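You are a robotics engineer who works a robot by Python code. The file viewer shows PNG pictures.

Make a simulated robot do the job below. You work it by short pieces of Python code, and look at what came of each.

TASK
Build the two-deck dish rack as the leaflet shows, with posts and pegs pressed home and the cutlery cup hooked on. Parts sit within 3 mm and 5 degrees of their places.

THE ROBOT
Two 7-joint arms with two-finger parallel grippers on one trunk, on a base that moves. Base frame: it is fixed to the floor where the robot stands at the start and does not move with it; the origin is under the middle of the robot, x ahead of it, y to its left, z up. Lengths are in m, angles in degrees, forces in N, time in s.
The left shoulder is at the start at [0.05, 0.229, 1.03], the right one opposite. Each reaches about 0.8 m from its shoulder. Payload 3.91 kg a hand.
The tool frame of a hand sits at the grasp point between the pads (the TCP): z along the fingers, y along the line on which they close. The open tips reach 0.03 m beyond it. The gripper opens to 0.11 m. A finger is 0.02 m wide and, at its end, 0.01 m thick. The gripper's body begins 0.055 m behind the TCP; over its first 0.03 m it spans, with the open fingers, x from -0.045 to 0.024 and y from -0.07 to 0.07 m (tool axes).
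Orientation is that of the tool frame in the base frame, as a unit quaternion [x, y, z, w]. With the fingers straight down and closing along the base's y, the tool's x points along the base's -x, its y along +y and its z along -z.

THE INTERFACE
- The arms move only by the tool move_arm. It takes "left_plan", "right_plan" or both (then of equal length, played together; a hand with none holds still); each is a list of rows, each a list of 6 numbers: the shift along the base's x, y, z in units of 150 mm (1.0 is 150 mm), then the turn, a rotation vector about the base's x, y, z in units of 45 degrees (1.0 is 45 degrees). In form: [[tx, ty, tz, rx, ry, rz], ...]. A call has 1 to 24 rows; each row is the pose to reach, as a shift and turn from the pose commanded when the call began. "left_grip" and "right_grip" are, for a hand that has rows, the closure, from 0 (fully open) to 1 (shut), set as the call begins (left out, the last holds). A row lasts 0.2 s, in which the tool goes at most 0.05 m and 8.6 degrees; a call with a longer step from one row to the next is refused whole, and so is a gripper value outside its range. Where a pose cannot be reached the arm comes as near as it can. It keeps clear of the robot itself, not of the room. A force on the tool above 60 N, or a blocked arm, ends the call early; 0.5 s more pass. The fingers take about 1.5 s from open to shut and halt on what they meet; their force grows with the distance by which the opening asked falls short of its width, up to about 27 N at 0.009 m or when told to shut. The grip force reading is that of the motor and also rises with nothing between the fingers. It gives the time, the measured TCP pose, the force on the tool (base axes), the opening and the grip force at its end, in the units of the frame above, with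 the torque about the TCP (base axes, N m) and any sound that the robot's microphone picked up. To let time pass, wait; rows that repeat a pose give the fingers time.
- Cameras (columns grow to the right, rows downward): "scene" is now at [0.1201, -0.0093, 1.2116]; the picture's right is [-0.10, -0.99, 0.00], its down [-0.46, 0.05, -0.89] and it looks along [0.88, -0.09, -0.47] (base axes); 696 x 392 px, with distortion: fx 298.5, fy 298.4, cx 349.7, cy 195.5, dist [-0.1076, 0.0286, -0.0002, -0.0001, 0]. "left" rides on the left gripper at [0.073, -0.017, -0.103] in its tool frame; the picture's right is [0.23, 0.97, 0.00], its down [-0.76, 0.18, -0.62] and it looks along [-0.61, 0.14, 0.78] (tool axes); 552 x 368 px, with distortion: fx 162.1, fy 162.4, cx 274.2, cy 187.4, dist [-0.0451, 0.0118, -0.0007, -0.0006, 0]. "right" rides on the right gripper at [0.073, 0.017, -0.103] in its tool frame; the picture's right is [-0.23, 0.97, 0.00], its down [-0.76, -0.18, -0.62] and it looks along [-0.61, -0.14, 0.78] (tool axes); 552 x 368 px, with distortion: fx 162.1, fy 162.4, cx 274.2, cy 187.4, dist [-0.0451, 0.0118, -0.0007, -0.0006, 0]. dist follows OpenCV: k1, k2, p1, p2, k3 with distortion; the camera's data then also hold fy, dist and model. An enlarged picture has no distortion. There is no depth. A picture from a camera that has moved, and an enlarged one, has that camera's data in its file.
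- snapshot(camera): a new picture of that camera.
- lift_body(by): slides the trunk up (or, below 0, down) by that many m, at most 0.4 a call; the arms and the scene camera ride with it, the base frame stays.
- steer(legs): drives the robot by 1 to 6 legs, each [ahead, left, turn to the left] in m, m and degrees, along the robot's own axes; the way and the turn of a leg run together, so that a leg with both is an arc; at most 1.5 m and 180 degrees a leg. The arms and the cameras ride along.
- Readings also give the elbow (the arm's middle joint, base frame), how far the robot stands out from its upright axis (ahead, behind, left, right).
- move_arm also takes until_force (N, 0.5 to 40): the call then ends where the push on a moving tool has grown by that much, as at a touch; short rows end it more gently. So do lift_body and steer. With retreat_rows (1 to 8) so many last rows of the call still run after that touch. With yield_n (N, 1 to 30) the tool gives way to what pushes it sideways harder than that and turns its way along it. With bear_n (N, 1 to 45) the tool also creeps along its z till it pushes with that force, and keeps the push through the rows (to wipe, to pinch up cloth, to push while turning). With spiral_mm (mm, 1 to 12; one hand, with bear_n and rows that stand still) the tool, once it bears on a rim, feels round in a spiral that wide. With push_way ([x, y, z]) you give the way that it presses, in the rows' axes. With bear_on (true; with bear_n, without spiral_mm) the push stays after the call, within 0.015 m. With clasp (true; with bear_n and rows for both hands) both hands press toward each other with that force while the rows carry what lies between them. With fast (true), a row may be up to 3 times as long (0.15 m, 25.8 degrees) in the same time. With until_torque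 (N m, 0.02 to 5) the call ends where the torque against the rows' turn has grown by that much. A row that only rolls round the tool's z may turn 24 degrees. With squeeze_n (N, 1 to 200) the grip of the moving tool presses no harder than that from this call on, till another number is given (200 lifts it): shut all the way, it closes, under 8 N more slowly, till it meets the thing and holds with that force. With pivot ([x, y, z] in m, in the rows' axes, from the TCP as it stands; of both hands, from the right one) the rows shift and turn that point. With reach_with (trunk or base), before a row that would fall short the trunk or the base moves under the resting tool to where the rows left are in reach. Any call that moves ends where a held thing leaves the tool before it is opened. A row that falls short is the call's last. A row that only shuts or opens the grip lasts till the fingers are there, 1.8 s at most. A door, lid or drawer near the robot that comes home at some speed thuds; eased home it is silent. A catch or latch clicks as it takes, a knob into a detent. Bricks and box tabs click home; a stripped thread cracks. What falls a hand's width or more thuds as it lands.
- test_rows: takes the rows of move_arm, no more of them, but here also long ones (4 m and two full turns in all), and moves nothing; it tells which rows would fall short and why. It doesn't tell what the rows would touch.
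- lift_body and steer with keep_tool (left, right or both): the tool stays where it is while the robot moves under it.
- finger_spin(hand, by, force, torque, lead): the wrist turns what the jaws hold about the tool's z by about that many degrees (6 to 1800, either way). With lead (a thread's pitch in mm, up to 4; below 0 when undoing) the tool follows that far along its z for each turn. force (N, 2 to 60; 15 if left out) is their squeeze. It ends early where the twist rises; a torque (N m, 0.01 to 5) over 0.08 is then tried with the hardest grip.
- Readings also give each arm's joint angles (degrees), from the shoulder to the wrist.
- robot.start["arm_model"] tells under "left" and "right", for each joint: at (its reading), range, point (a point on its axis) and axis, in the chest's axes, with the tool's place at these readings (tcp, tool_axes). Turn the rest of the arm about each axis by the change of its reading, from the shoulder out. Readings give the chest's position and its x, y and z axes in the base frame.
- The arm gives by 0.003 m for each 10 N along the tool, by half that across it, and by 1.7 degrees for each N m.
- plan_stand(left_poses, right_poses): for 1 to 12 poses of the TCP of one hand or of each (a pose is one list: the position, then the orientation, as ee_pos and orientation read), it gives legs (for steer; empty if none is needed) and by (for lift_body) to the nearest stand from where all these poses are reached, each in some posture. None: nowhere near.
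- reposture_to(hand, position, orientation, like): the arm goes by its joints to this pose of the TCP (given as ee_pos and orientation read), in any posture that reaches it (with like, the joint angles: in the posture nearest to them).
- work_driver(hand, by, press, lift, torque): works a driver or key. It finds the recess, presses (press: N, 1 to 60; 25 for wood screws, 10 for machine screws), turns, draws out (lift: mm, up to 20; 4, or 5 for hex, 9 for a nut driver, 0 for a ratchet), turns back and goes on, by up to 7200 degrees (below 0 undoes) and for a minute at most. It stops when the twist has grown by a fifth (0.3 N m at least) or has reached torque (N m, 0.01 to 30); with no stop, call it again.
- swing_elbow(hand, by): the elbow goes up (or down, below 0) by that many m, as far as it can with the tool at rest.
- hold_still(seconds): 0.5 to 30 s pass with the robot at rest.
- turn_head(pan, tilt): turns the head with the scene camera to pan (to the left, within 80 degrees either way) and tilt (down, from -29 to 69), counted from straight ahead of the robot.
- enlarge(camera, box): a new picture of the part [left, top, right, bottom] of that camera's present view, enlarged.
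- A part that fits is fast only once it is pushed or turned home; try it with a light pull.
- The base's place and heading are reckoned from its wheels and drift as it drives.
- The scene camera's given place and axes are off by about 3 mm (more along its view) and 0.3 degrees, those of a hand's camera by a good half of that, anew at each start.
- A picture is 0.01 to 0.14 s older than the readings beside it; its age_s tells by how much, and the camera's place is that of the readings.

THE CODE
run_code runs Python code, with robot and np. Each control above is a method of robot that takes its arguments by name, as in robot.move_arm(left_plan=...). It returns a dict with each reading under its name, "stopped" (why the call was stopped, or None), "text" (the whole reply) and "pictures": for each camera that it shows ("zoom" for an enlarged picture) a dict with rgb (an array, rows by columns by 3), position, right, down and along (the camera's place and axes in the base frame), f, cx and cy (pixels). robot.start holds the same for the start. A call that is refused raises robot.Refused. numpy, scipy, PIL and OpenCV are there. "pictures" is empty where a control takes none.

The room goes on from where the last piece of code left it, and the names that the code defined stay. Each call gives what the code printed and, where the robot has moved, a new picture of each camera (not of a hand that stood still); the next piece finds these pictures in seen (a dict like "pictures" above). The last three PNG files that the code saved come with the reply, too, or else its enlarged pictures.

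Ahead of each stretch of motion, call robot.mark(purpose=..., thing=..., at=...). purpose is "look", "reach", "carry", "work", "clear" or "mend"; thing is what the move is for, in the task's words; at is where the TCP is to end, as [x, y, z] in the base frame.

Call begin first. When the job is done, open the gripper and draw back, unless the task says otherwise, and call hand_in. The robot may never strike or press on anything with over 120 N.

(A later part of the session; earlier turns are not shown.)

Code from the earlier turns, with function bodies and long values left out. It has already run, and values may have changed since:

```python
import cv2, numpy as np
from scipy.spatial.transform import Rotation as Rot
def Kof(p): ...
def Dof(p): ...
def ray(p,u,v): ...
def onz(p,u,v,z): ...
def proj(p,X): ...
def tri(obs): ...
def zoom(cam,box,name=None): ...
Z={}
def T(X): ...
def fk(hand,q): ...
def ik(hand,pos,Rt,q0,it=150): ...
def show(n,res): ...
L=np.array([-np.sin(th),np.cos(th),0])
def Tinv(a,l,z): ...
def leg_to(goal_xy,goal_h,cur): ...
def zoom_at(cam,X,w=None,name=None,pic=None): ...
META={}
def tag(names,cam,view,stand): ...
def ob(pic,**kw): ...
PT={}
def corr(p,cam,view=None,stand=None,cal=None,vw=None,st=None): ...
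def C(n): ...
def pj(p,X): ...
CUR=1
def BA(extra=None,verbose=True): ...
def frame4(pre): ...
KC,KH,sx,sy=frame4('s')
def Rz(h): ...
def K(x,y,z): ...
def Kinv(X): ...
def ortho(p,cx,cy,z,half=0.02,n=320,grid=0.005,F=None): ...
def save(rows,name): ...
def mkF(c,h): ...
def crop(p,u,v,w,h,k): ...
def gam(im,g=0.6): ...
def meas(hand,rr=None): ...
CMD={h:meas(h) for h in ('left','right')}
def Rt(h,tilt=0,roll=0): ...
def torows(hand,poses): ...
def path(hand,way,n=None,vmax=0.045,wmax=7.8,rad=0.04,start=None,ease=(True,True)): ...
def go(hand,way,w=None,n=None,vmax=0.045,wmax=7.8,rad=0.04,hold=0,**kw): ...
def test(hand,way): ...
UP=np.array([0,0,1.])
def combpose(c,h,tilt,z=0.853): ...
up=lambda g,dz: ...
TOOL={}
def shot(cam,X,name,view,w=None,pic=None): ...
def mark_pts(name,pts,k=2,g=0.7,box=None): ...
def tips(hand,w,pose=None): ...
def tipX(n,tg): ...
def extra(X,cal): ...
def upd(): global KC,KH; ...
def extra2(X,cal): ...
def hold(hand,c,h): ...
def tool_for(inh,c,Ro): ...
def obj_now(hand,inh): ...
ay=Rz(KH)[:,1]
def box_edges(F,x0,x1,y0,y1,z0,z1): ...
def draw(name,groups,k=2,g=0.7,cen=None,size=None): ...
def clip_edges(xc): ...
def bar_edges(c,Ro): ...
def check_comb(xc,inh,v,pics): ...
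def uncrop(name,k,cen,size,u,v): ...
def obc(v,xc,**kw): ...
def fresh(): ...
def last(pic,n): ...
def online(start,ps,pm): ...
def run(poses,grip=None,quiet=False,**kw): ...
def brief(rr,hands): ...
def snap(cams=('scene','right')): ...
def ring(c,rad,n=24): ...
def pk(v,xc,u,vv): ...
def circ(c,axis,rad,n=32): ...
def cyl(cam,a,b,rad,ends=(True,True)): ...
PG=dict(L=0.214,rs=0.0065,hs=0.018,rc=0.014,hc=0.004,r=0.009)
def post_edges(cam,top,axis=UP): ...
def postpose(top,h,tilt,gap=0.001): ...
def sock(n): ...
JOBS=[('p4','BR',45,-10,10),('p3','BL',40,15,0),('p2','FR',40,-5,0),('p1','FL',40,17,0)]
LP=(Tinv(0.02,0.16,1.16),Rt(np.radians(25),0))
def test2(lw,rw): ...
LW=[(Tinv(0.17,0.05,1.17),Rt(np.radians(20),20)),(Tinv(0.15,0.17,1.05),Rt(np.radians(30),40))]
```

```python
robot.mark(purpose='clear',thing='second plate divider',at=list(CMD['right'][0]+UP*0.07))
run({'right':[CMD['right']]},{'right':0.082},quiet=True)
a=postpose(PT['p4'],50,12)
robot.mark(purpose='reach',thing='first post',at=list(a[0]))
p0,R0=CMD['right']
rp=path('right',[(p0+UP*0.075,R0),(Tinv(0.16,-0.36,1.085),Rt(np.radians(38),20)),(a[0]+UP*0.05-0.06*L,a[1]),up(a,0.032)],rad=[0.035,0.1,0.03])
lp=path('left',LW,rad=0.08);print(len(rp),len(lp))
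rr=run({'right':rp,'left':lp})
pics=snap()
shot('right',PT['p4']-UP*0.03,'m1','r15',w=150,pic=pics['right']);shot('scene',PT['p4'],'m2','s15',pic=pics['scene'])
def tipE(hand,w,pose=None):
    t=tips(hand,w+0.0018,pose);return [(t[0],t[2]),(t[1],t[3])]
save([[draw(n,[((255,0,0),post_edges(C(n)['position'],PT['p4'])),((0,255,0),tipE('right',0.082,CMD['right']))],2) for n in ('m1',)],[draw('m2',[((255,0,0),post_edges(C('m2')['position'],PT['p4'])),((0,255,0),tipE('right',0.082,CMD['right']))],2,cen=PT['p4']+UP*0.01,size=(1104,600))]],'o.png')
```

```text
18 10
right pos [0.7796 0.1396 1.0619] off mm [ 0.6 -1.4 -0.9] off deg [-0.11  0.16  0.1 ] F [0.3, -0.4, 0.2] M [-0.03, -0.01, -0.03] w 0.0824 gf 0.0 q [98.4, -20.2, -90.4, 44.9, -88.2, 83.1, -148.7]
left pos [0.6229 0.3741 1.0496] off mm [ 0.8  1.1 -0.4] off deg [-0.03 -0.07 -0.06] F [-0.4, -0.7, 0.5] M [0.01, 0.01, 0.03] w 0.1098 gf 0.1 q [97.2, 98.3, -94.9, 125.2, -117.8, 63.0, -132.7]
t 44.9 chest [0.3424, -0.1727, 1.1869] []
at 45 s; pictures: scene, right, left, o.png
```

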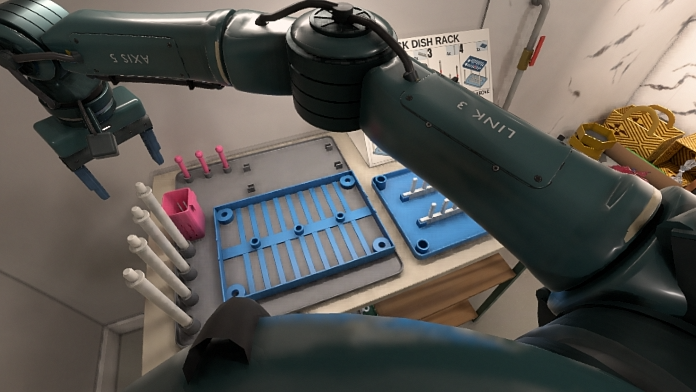

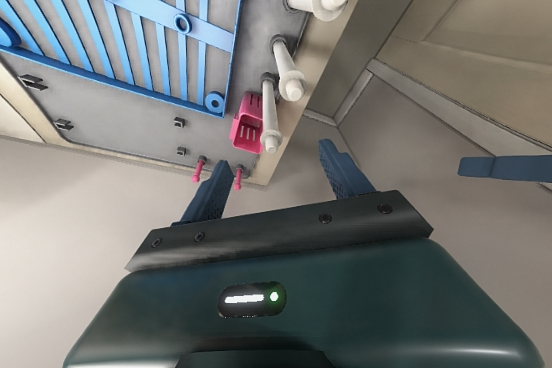

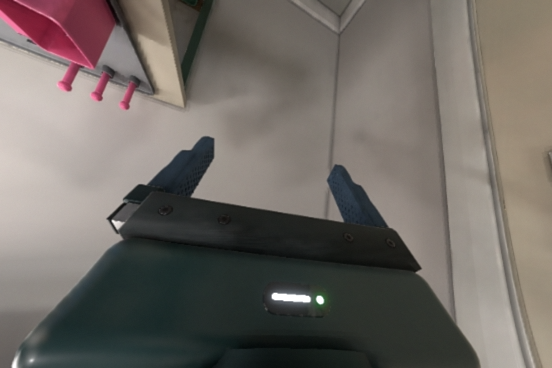

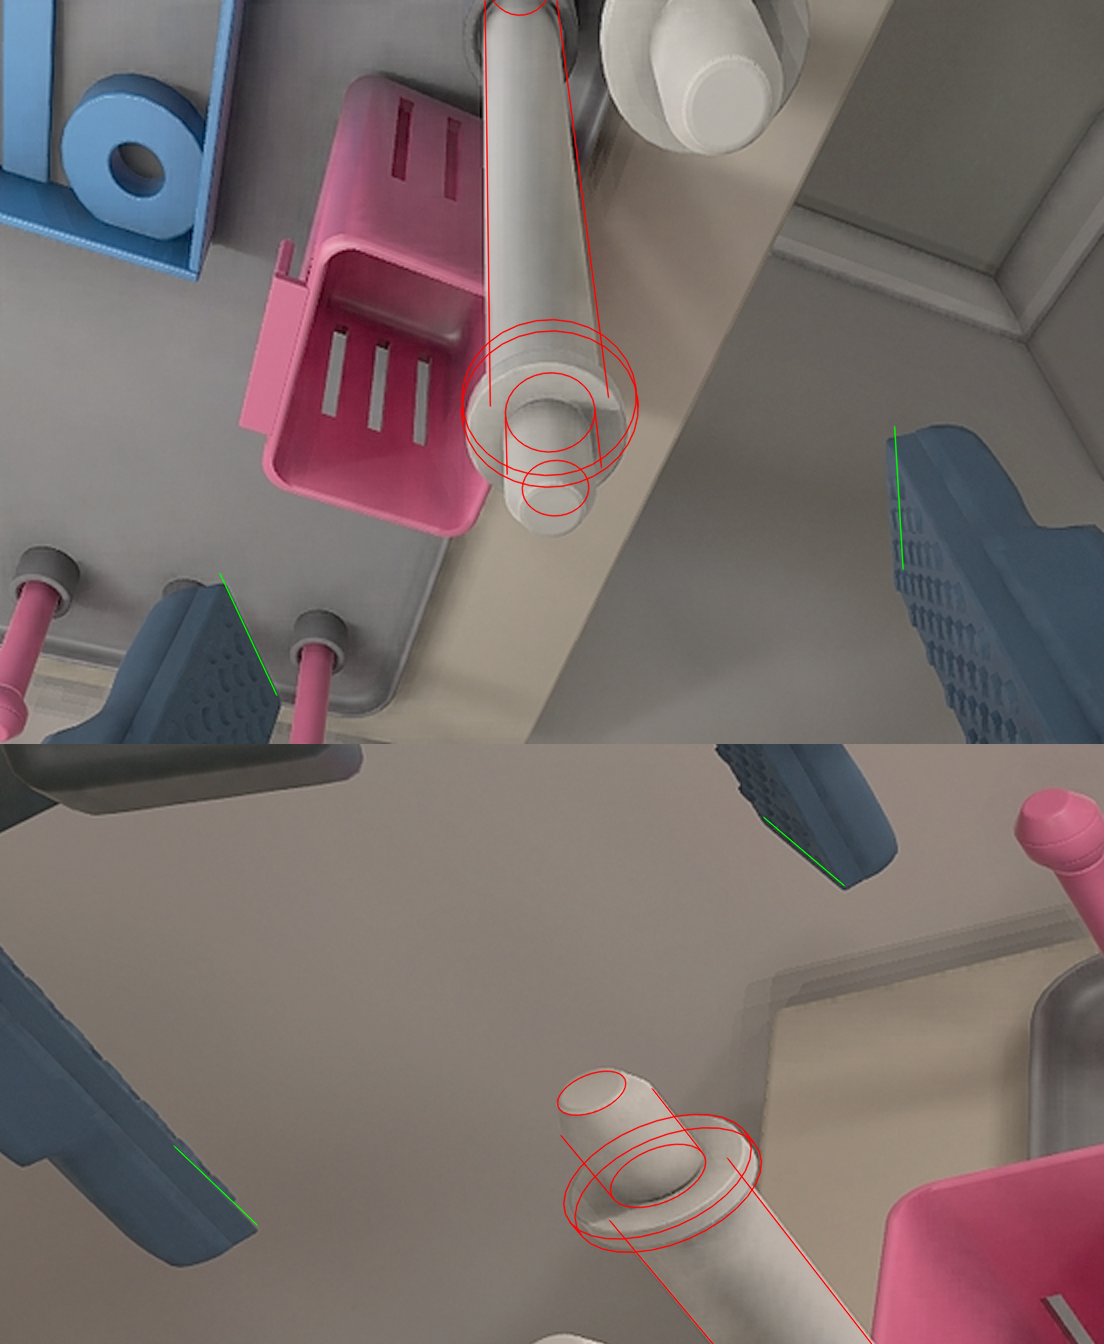

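```python
rr=go('right',[a],w=0.022,n=6)
rr=run({'right':[CMD['right']]},{'right':0.0})
# fixed mount of the hand cameras in the tool frame
def mount(hand):
    ps=[];Rs=[]
    for n,(c,v,s) in META.items():
        if c==hand and v in TOOL:
            p,R_=TOOL[v][hand];q=Z[n];ps.append(R_.T@(q['position']-p));Rs.append(R_.T@np.stack([q['right'],q['down'],q['along']],1))
    return np.mean(ps,0),Rot.from_matrix(np.array(Rs)).mean().as_matrix(),np.std(ps,0)
print(mount('right'))
pics=snap()
z=zoom('right',[215,45,335,190],'m3');tag('m3','right','r16',1);TOOL['r16']={h:meas(h) for h in CMD}
shot('scene',PT['p4'],'m4','s16',pic=pics['scene'])
save([[draw('m3',[((255,0,0),post_edges(C('m3')['position'],PT['p4'])),((0,255,0),tipE('right',0.013,CMD['right']))],2)],[draw('m4',[((255,0,0),post_edges(C('m4')['position'],PT['p4'])),((0,255,0),tipE('right',0.013,CMD['right']))],2,cen=PT['p4']-UP*0.01,size=(1104,500))]],'o.png')
```

```text
right pos [0.7803 0.1417 1.0301] off mm [ 1.3  0.7 -0.7] off deg [-0.11  0.16  0.1 ] F [-0.7, -1.0, -0.8] M [-0.02, 0.0, 0.01] w 0.0219 gf 0.0 q [95.2, -19.6, -92.5, 46.4, -89.8, 80.2, -147.7]
t 46.4 chest [0.3424, -0.1726, 1.1869] []
right pos [0.7803 0.1417 1.0301] off mm [ 1.3  0.7 -0.7] off deg [-0.06  0.06  0.09] F [0.2, 0.1, -0.7] M [-0.02, -0.02, 0.01] w 0.0116 gf 26.7 q [95.2, -19.7, -92.5, 46.4, -89.8, 80.2, -147.7]
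t 47.2 chest [0.3424, -0.1726, 1.1869] ['left_mean force: [-0.31, -0.18, 0.06]', 'right_mean force: [0.05, -0.11, 0.25]']
(array([ 0.073 ,  0.0173, -0.1038]), array([[-0.2269, -0.7614, -0.6073],
       [ 0.9739, -0.1774, -0.1414],
       [-0.0001, -0.6236,  0.7818]]), array([0.0012, 0.0009, 0.0008]))
at 47 s; pictures: scene, right, o.png
```

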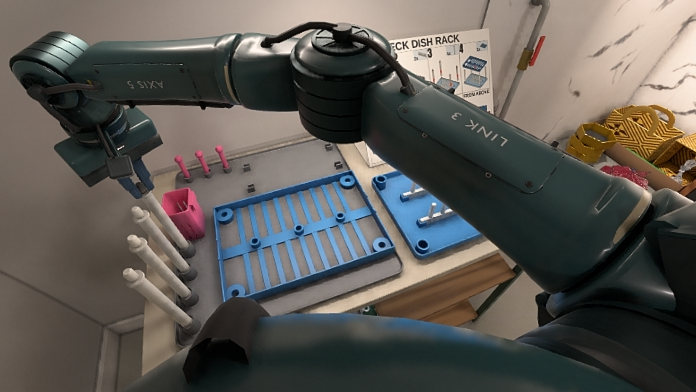

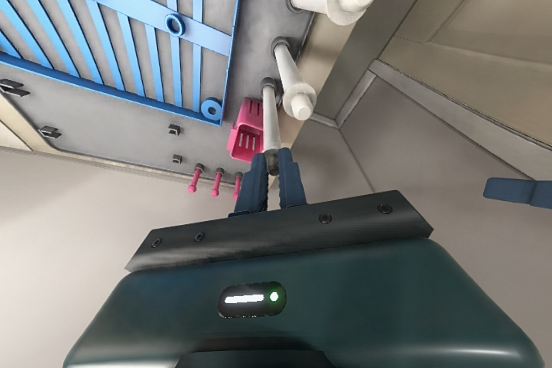

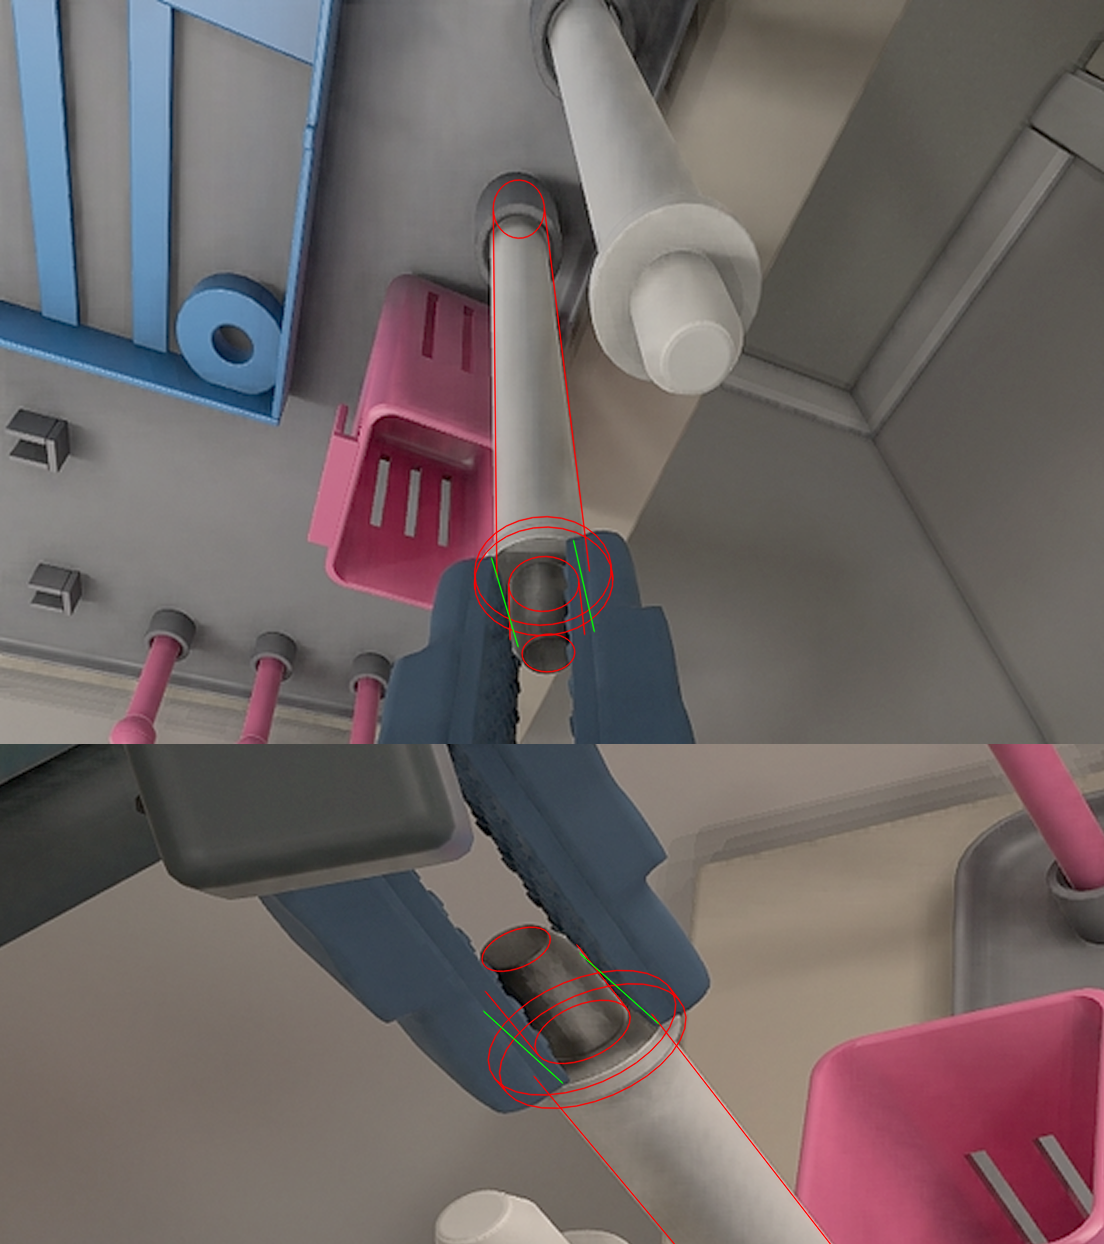

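```python
def holdC(hand,c,Ro):
    p,R_=CMD[hand];return R_.T@(np.array(c)-p),R_.T@Ro
def carry_post(pn,sn,h0,h1,mid=None):
    global pin,ptg
    pin=holdC('right',PT[pn],Rz(np.radians(h0)))
    ptg=tool_for(pin,[*sock(sn)[:2],1.0167],Rz(np.radians(h1)))
    robot.mark(purpose='carry',thing='post',at=list(ptg[0]))
    p0,R0=CMD['right']
    way=[(p0+UP*0.055,R0),(p0+UP*0.08-0.1*L,R0)]+(mid or [])+[up(ptg,0.08),up(ptg,0.034)]
    return go('right',way,rad=[0.02,0.05]+[0.06]*len(mid or [])+[0.03])
rr=carry_post('p4','BR',50,-10)
MT={'right':mount('right')[:2]}
def camC(name,pose=None):
    """hand picture with its pose taken from the commanded tool pose"""
    cam=META[name][0];p,R_=pose or CMD[cam];mp,mR=MT[cam];q=dict(Z[name]);Rc=R_@mR
    q.update(position=p+R_@mp,right=Rc[:,0],down=Rc[:,1],along=Rc[:,2]);Z[name]=q
def sock_edges(c): return circ(c,UP,0.0092)+circ(c,UP,0.0138)+circ(c-UP*0.028,UP,0.0138)
def check_post(sn,v,pose=None):
    pics=snap();p,R_=pose or CMD['right'];top=p+R_@pin[0];axis=(R_@pin[1])[:,2];X=sock(sn)+UP*0.005
    shot('scene',X,f's{v}',f's{v}',pic=pics['scene']);shot('right',X,f'r{v}',f'r{v}',pic=pics['right']);camC(f'r{v}',pose)
    save([[draw(n,[((255,0,0),sock_edges(sock(sn))),((0,255,0),post_edges(C(n)['position'],top,axis))],k,cen=X,size=(700,700)) for n,k in ((f's{v}',5),(f'r{v}',4))]],'o.png')
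check_post('BR',17)
```

```text
right pos [ 1.0313 -0.5663  1.0629] off mm [ 0.8 -1.  -1.8] off deg [0.12 0.12 0.21] F [0.8, -0.8, -0.6] M [0.0, 0.0, 0.04] w 0.0116 gf 27.4 q [99.3, 58.2, -93.2, 48.7, -92.6, 85.3, -163.9]
t 51.8 chest [0.343, -0.1735, 1.1859] []
at 52 s; pictures: scene, right, o.png
```

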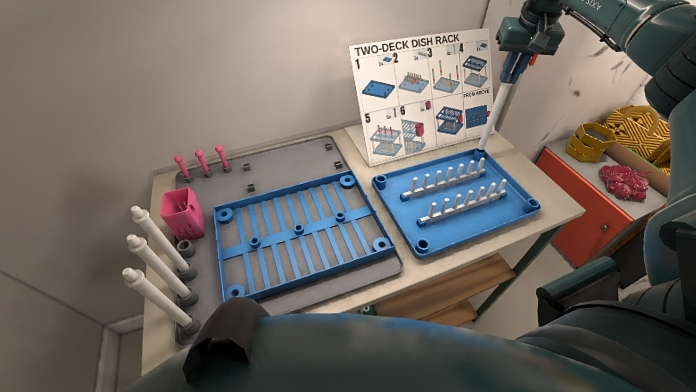

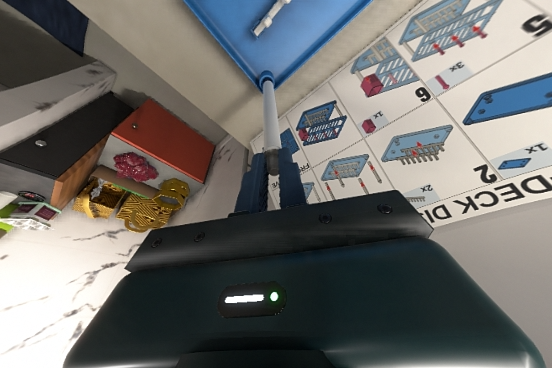

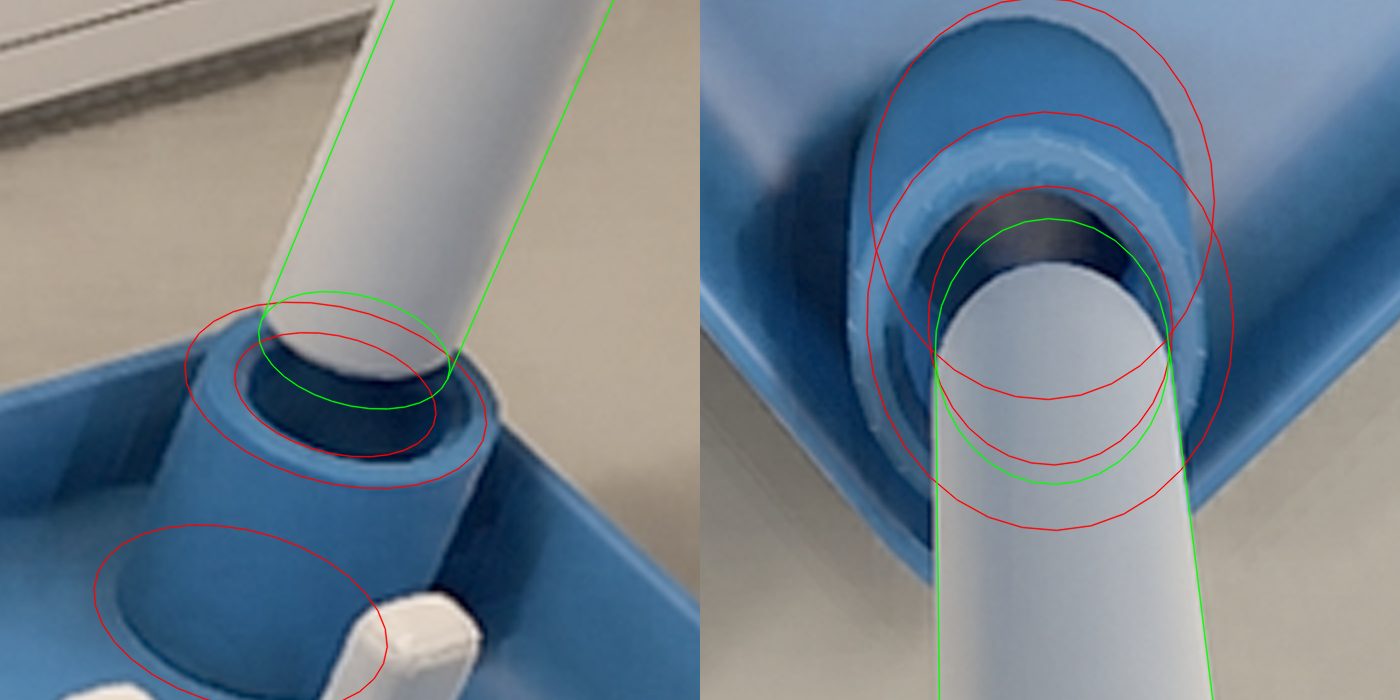

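```python
p1,R1=CMD['right'];hx=Rz(np.radians(-10))[:,0];hy=Rz(np.radians(-10))[:,1];d=-0.002*hx-0.0015*hy
rr=run({'right':[(p1+d-UP*z,R1) for z in (0.001,0.005,0.010,0.015,0.020,0.025,0.030,0.034,0.037)]},until_force=6)
print('down',(CMD['right'][0]-p1)*1000)
check_post('BR',18)
```

```text
right pos [ 1.0288 -0.5675  1.0298] off mm [ 0.6 -1.   0. ] off deg [0.11 0.01 0.21] F [1.0, -1.0, 0.7] M [-0.06, -0.05, 0.01] w 0.0116 gf 27.2 q [95.4, 59.8, -93.3, 51.4, -92.3, 81.3, -162.5]
t 54.5 chest [0.3429, -0.1734, 1.1859] ['heard: snap', "stopped in row 9 (right hand): the force on the tool changed by as much as was asked; the commanded pose now lies on the row's line, as far along as the tool got"]
down [ -2.2301  -1.1299 -34.9261]
at 54 s; pictures: scene, right, o.png
```

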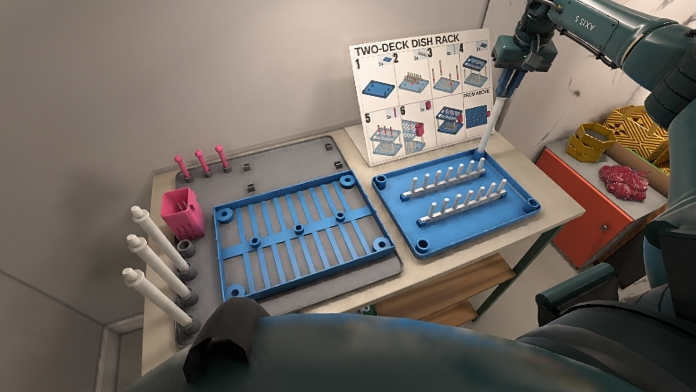

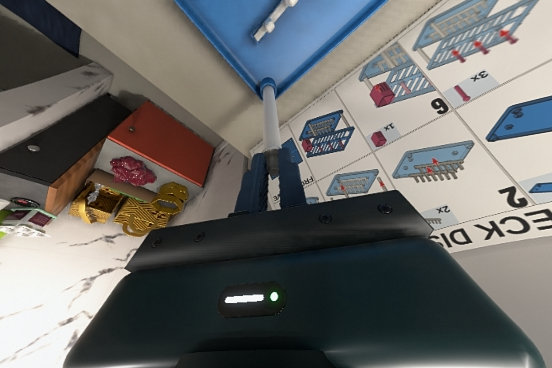

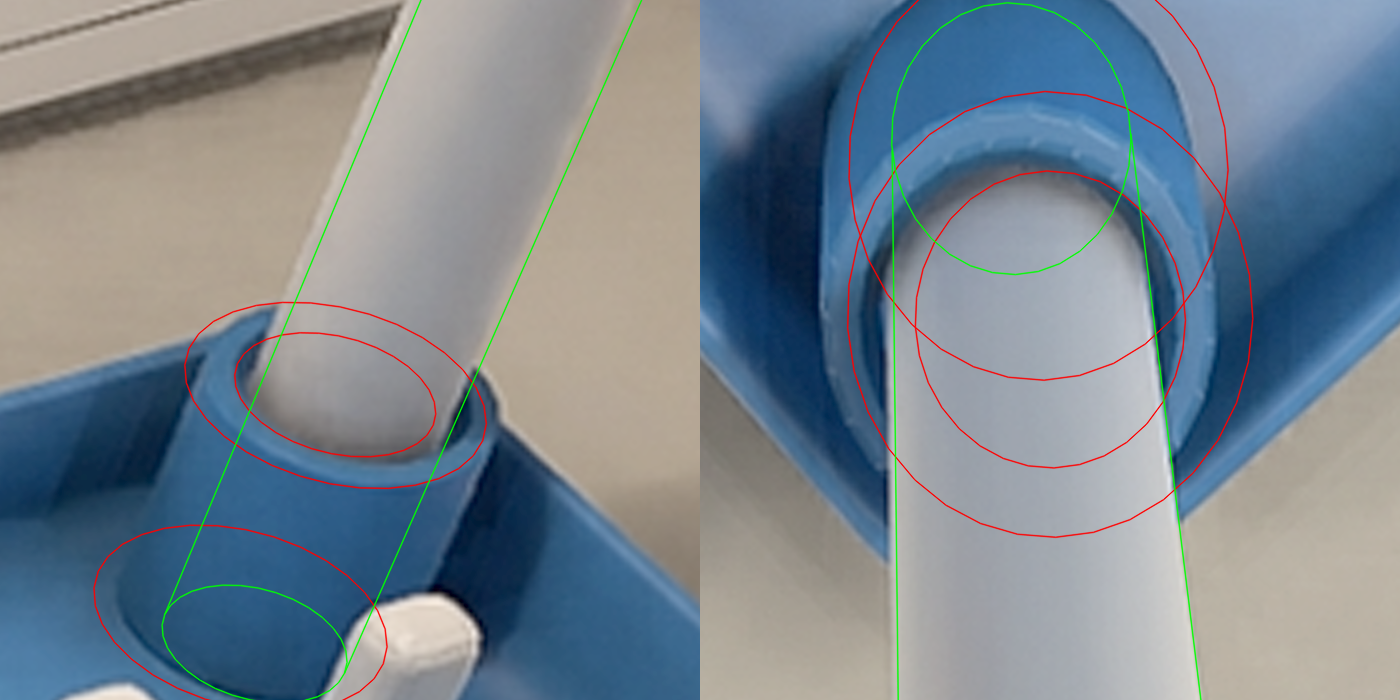

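```python
def next_post(pn,h0,tl,first_lift=0.045):
    global a
    robot.mark(purpose='clear',thing='post',at=list(CMD['right'][0]+UP*first_lift))
    run({'right':[CMD['right']]},{'right':0.024},quiet=True)
    a=postpose(PT[pn],h0,tl);a=(a[0]+0.001*Rz(np.radians(h0))[:,0],a[1])
    robot.mark(purpose='reach',thing='next post',at=list(a[0]))
    p0,R0=CMD['right']
    mid=(a[0]+UP*0.055-0.1*L,a[1])
    rr=go('right',[(p0+UP*0.055,R0),mid,up(a,0.042),a],rad=[0.025,0.05,0.018])
    if rr['stopped'] or np.linalg.norm(meas('right')[0]-a[0])>0.004 or abs(rr['right_force'][2])>5: print('CHECK');return rr
    return run({'right':[CMD['right']]},{'right':0.0})
rr=next_post('p3',50,8)
def look_grip(pn,v):
    z=zoom('right',[215,45,335,190],f'r{v}');tag(f'r{v}','right',f'r{v}',CUR);camC(f'r{v}')
    pics=snap(('scene',));shot('scene',PT[pn],f's{v}',f's{v}',pic=pics['scene'])
    save([[draw(n,[((255,0,0),post_edges(C(n)['position'],PT[pn]))],2,cen=PT[pn]-UP*dz,size=(600,740)) for n,dz in ((f'r{v}',0.06),(f's{v}',0.02))]],'o.png')
look_grip('p3',19)
```

```text
right pos [0.7267 0.1282 1.0313] off mm [-2.1  0.9  0.7] off deg [0.03 0.03 0.31] F [1.0, 0.9, -0.2] M [-0.01, -0.02, -0.01] w 0.0236 gf 0.1 q [95.7, -17.2, -91.4, 59.0, -89.2, 84.1, -137.9]
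t 59.6 chest [0.3423, -0.1731, 1.1884] []
right pos [0.7267 0.1281 1.0314] off mm [-2.1  0.8  0.8] off deg [ 0.08 -0.07  0.3 ] F [0.1, -0.2, 1.4] M [0.04, -0.02, 0.02] w 0.0115 gf 27.4 q [95.7, -17.2, -91.4, 59.0, -89.2, 84.1, -137.9]
t 60.4 chest [0.3423, -0.1731, 1.1884] ['left_mean force: [0.02, 0.13, -0.29]', 'right_mean force: [0.11, 0.24, 0.0]']
at 60 s; pictures: scene, right, o.png
```

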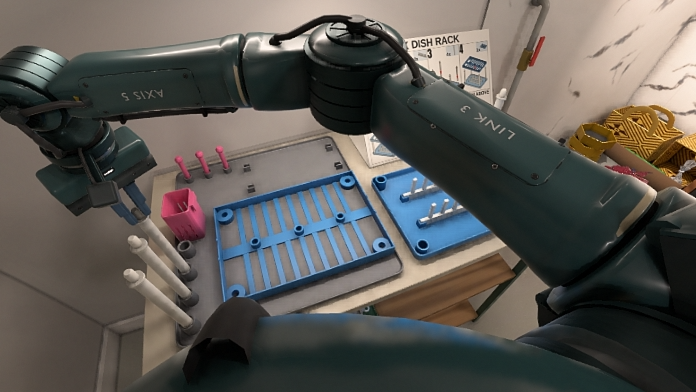

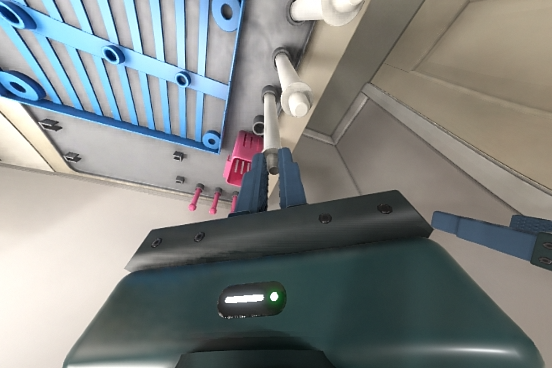

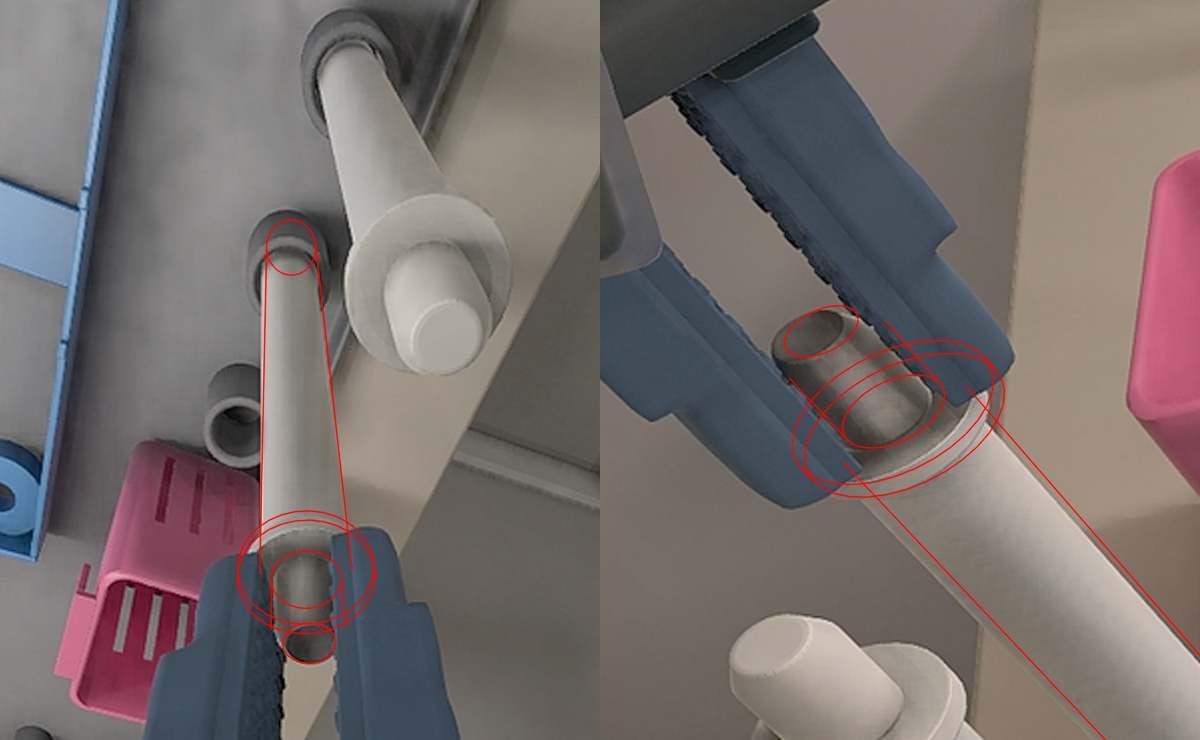

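```python
KC=KC-0.001*ay
rr=carry_post('p3','BL',50,15)
print(pin[0])
check_post('BL',20)
```

```text
right pos [ 0.9446 -0.2828  1.0647] off mm [-0.  -1.1  0.3] off deg [0.07 0.14 0.21] F [0.7, -0.8, -0.5] M [0.03, -0.01, -0.01] w 0.0115 gf 27.2 q [98.5, 46.4, -91.0, 84.3, -89.5, 89.5, -141.3]
t 63.8 chest [0.3426, -0.1741, 1.1872] []
[-0.0012 -0.      0.014 ]
at 64 s; pictures: scene, right, o.png
```

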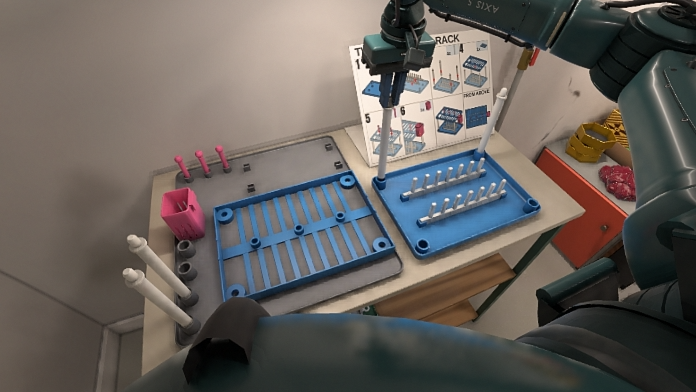

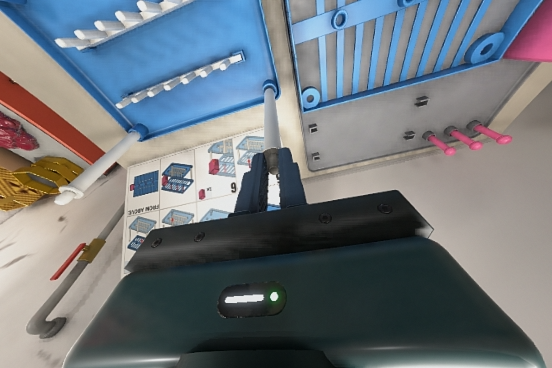

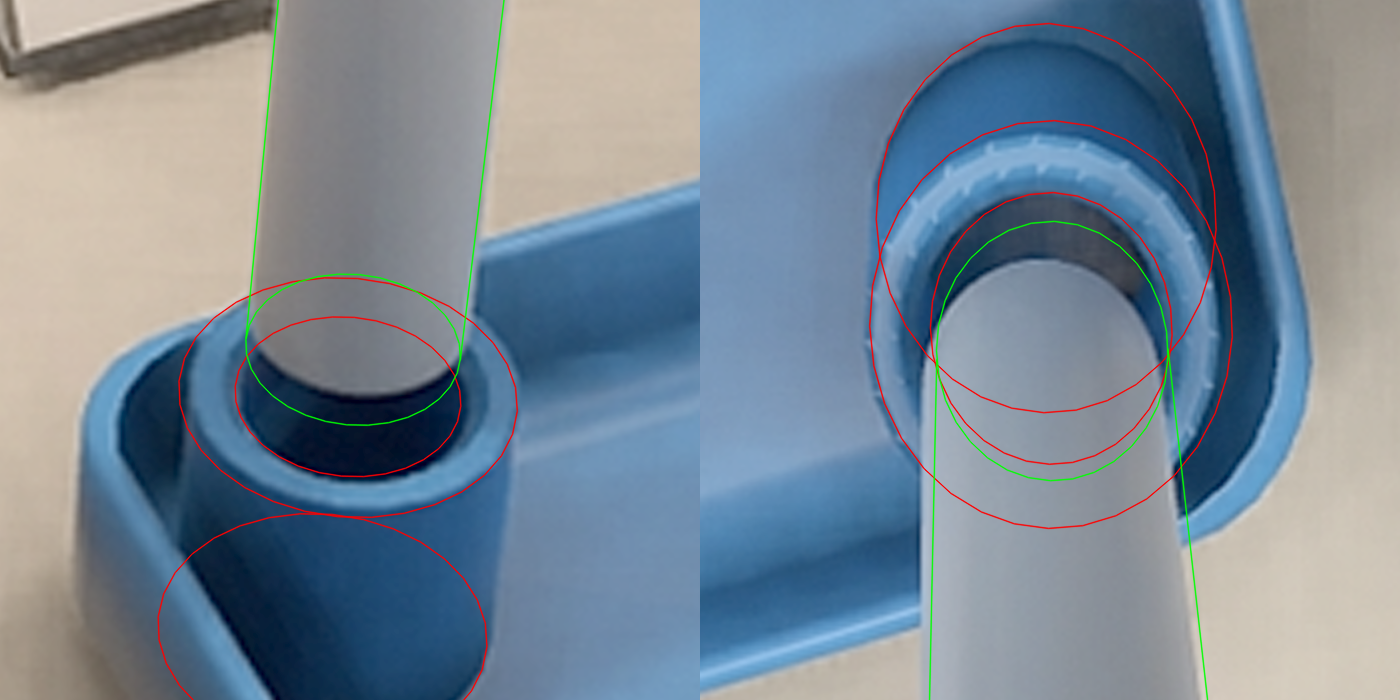

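```python
def press_post(h,dx,dy):
    p1,R1=CMD['right'];hx=Rz(np.radians(h))[:,0];hy=Rz(np.radians(h))[:,1];d=dx*hx+dy*hy
    robot.mark(purpose='work',thing='post',at=list(p1+d-UP*0.034))
    rr=run({'right':[(p1+d-UP*z,R1) for z in (0.001,0.005,0.010,0.015,0.020,0.025,0.030,0.035,0.039)]},until_force=9)
    print('down',(CMD['right'][0]-p1)*1000);return rr
rr=press_post(15,-0.0013,0)
check_post('BL',21)
```

```text
right pos [ 0.9448 -0.2829  1.0313] off mm [ 1.4 -0.8  0. ] off deg [ 0.25 -0.29  0.1 ] F [-0.7, -0.1, 3.3] M [0.03, 0.0, -0.04] w 0.0115 gf 26.7 q [95.2, 47.2, -91.8, 85.8, -91.7, 85.8, -140.5]
t 66.4 chest [0.3422, -0.1741, 1.1871] ['heard: snap', "stopped in row 9 (right hand): the force on the tool changed by as much as was asked; the commanded pose now lies on the row's line, as far along as the tool got"]
down [ -1.2557  -0.3365 -33.1331]
at 66 s; pictures: scene, right, o.png
```

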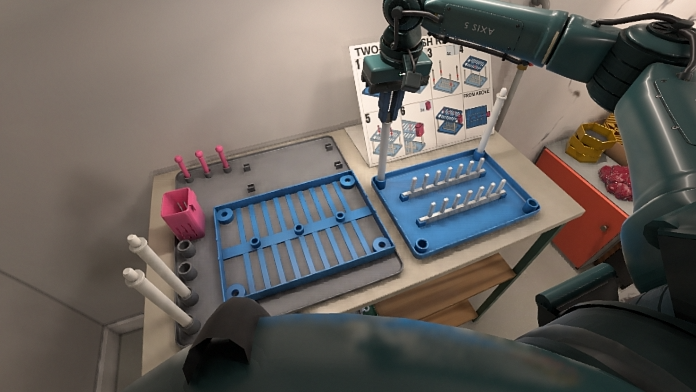

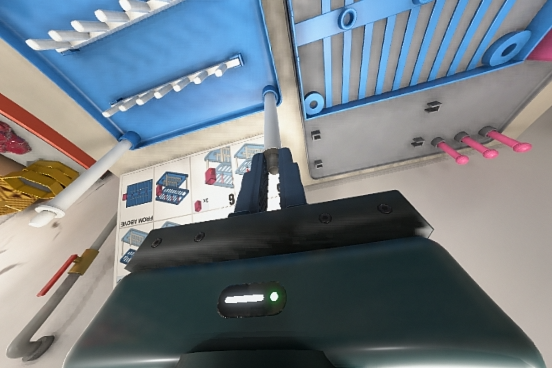

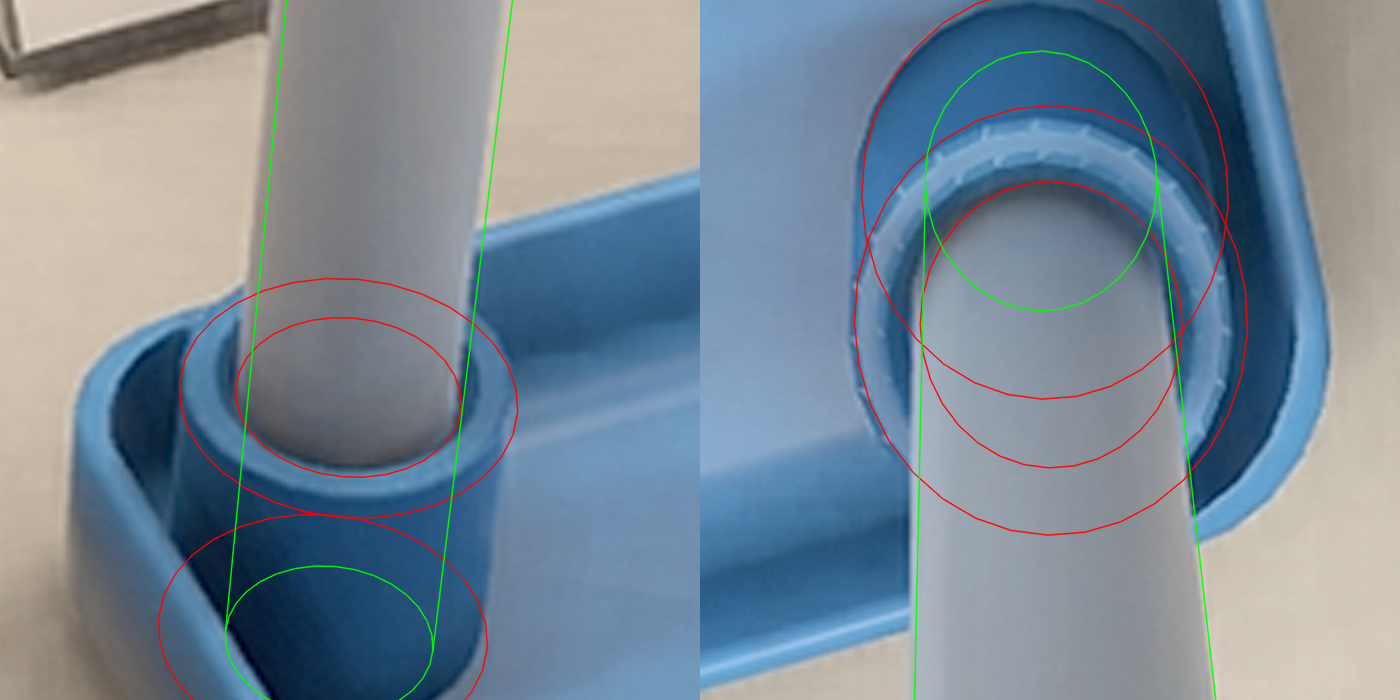

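```python
rr=next_post('p2',40,0)
if 0.010<rr['right_gripper_width']<0.014:
    rr=carry_post('p2','FR',40,-5)
    check_post('FR',22)
```

```text
right pos [0.6801 0.1138 1.029 ] off mm [ 0.8 -0.8 -0.4] off deg [-0.04  0.11  0.24] F [0.8, 0.8, -0.1] M [-0.02, -0.01, -0.03] w 0.0237 gf 0.0 q [96.0, -19.1, -90.5, 61.6, -83.7, 90.5, -123.5]
t 70.4 chest [0.343, -0.1734, 1.1851] []
right pos [0.6801 0.1138 1.029 ] off mm [ 0.8 -0.8 -0.4] off deg [-0.04  0.11  0.24] F [-0.7, 0.7, 0.7] M [0.01, -0.02, 0.0] w 0.0115 gf 26.8 q [96.0, -19.0, -90.5, 61.7, -83.7, 90.5, -123.5]
t 70.9 chest [0.3429, -0.1733, 1.1851] ['left_mean force: [-0.16, 0.18, 0.03]', 'right_mean force: [-0.26, -0.44, -0.02]']
right pos [ 0.8459 -0.6297  1.0627] off mm [-1.  -2.8 -0.7] off deg [0.35 0.1  0.19] F [0.0, -0.2, -0.8] M [0.0, 0.0, -0.04] w 0.0115 gf 26.7 q [93.3, 90.5, -80.8, 86.9, -90.5, 102.5, -162.8]
t 75.5 chest [0.343, -0.1734, 1.185] []
at 76 s; pictures: scene, right, o.png
```

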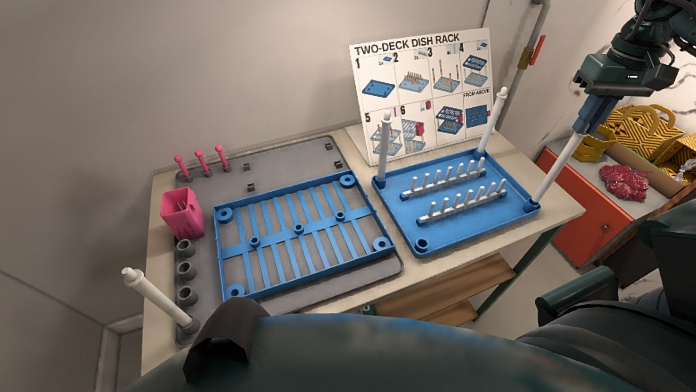

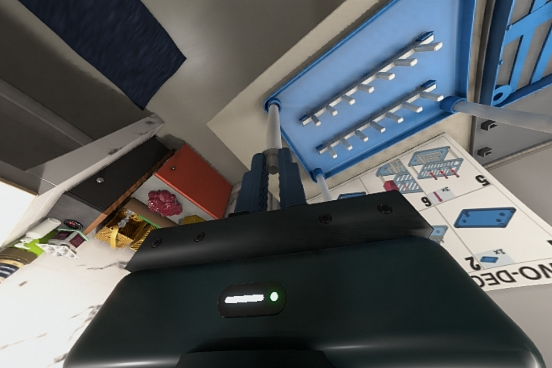

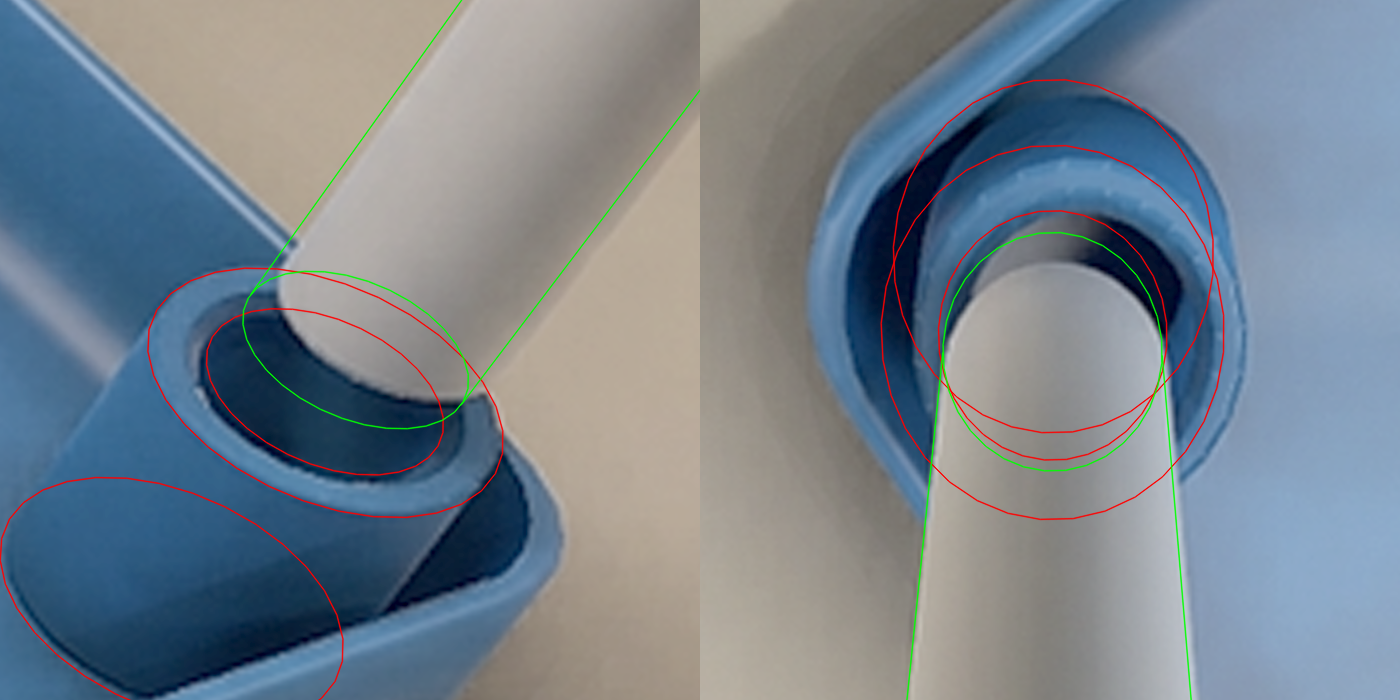

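```python
rr=press_post(-5,-0.0012,0.002)
check_post('FR',23)
```

```text
right pos [ 0.8451 -0.627   1.0295] off mm [-0.8 -2.2  0. ] off deg [ 0.23 -0.01  0.07] F [0.2, -0.7, 2.8] M [-0.05, -0.09, -0.03] w 0.0115 gf 26.8 q [89.3, 91.6, -83.1, 88.7, -90.0, 96.1, -162.0]
t 78.1 chest [0.3427, -0.1731, 1.1849] ['heard: snap', "stopped in row 9 (right hand): the force on the tool changed by as much as was asked; the commanded pose now lies on the row's line, as far along as the tool got"]
down [ -1.0211   2.097  -33.9   ]
at 78 s; pictures: scene, right, o.png
```

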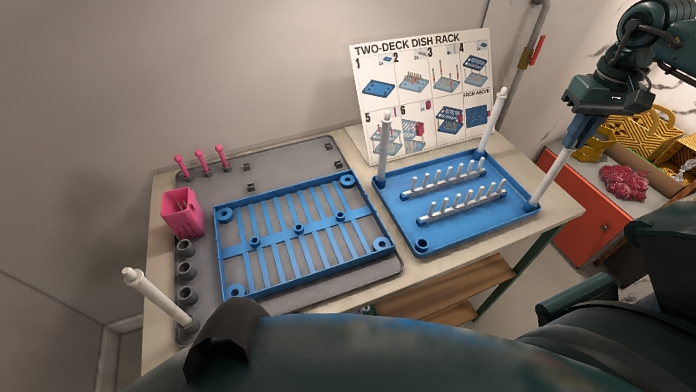

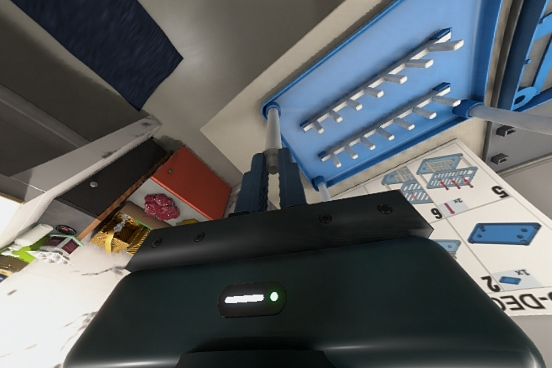

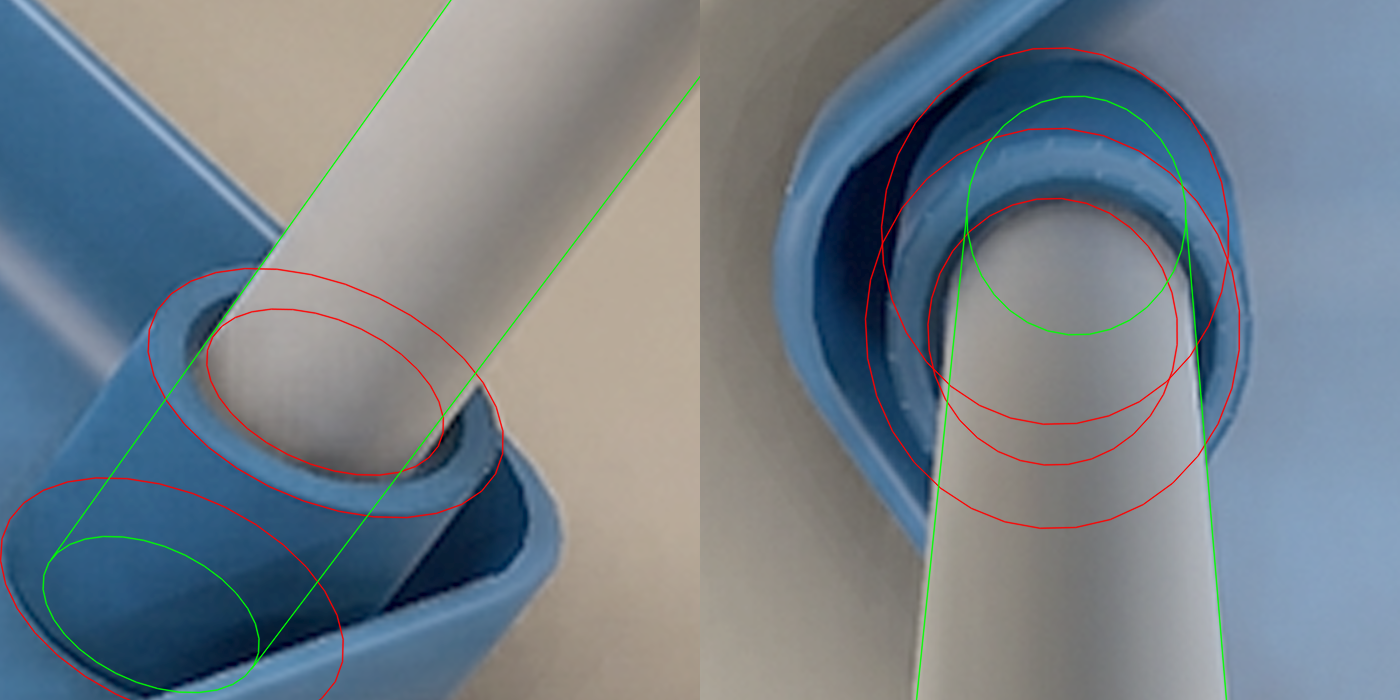

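```python
rr=next_post('p1',45,5)
if 0.010<rr['right_gripper_width']<0.014:
    rr=carry_post('p1','FL',45,17)
    check_post('FL',24)
```

```text
right pos [0.6246 0.0959 1.0283] off mm [-0.6 -1.  -1.8] off deg [0.03 0.29 0.34] F [0.4, 0.9, 0.5] M [-0.01, 0.0, 0.01] w 0.0236 gf 0.1 q [94.5, -15.5, -88.3, 80.3, -90.2, 89.2, -113.4]
t 83.3 chest [0.3424, -0.1736, 1.1854] []
right pos [0.6259 0.0961 1.0282] off mm [ 0.7 -0.8 -1.9] off deg [0.03 0.29 0.23] F [-1.0, -0.2, 1.8] M [0.01, -0.05, -0.01] w 0.0118 gf 26.8 q [94.6, -15.5, -88.2, 80.4, -90.2, 89.2, -113.3]
t 84.1 chest [0.3423, -0.1737, 1.1854] ['left_mean force: [0.14, 0.1, 0.01]', 'right_mean force: [0.1, 0.06, 1.2]']
right pos [ 0.7559 -0.3419  1.0627] off mm [ 0.7 -1.  -1.4] off deg [ 0.29  0.06 -0.06] F [-0.3, -0.4, -0.1] M [-0.02, 0.03, -0.01] w 0.0119 gf 27.4 q [90.9, 71.9, -76.5, 129.9, -84.6, 98.0, -122.9]
t 87.5 chest [0.3425, -0.1736, 1.1852] []
at 87 s; pictures: scene, right, o.png
```

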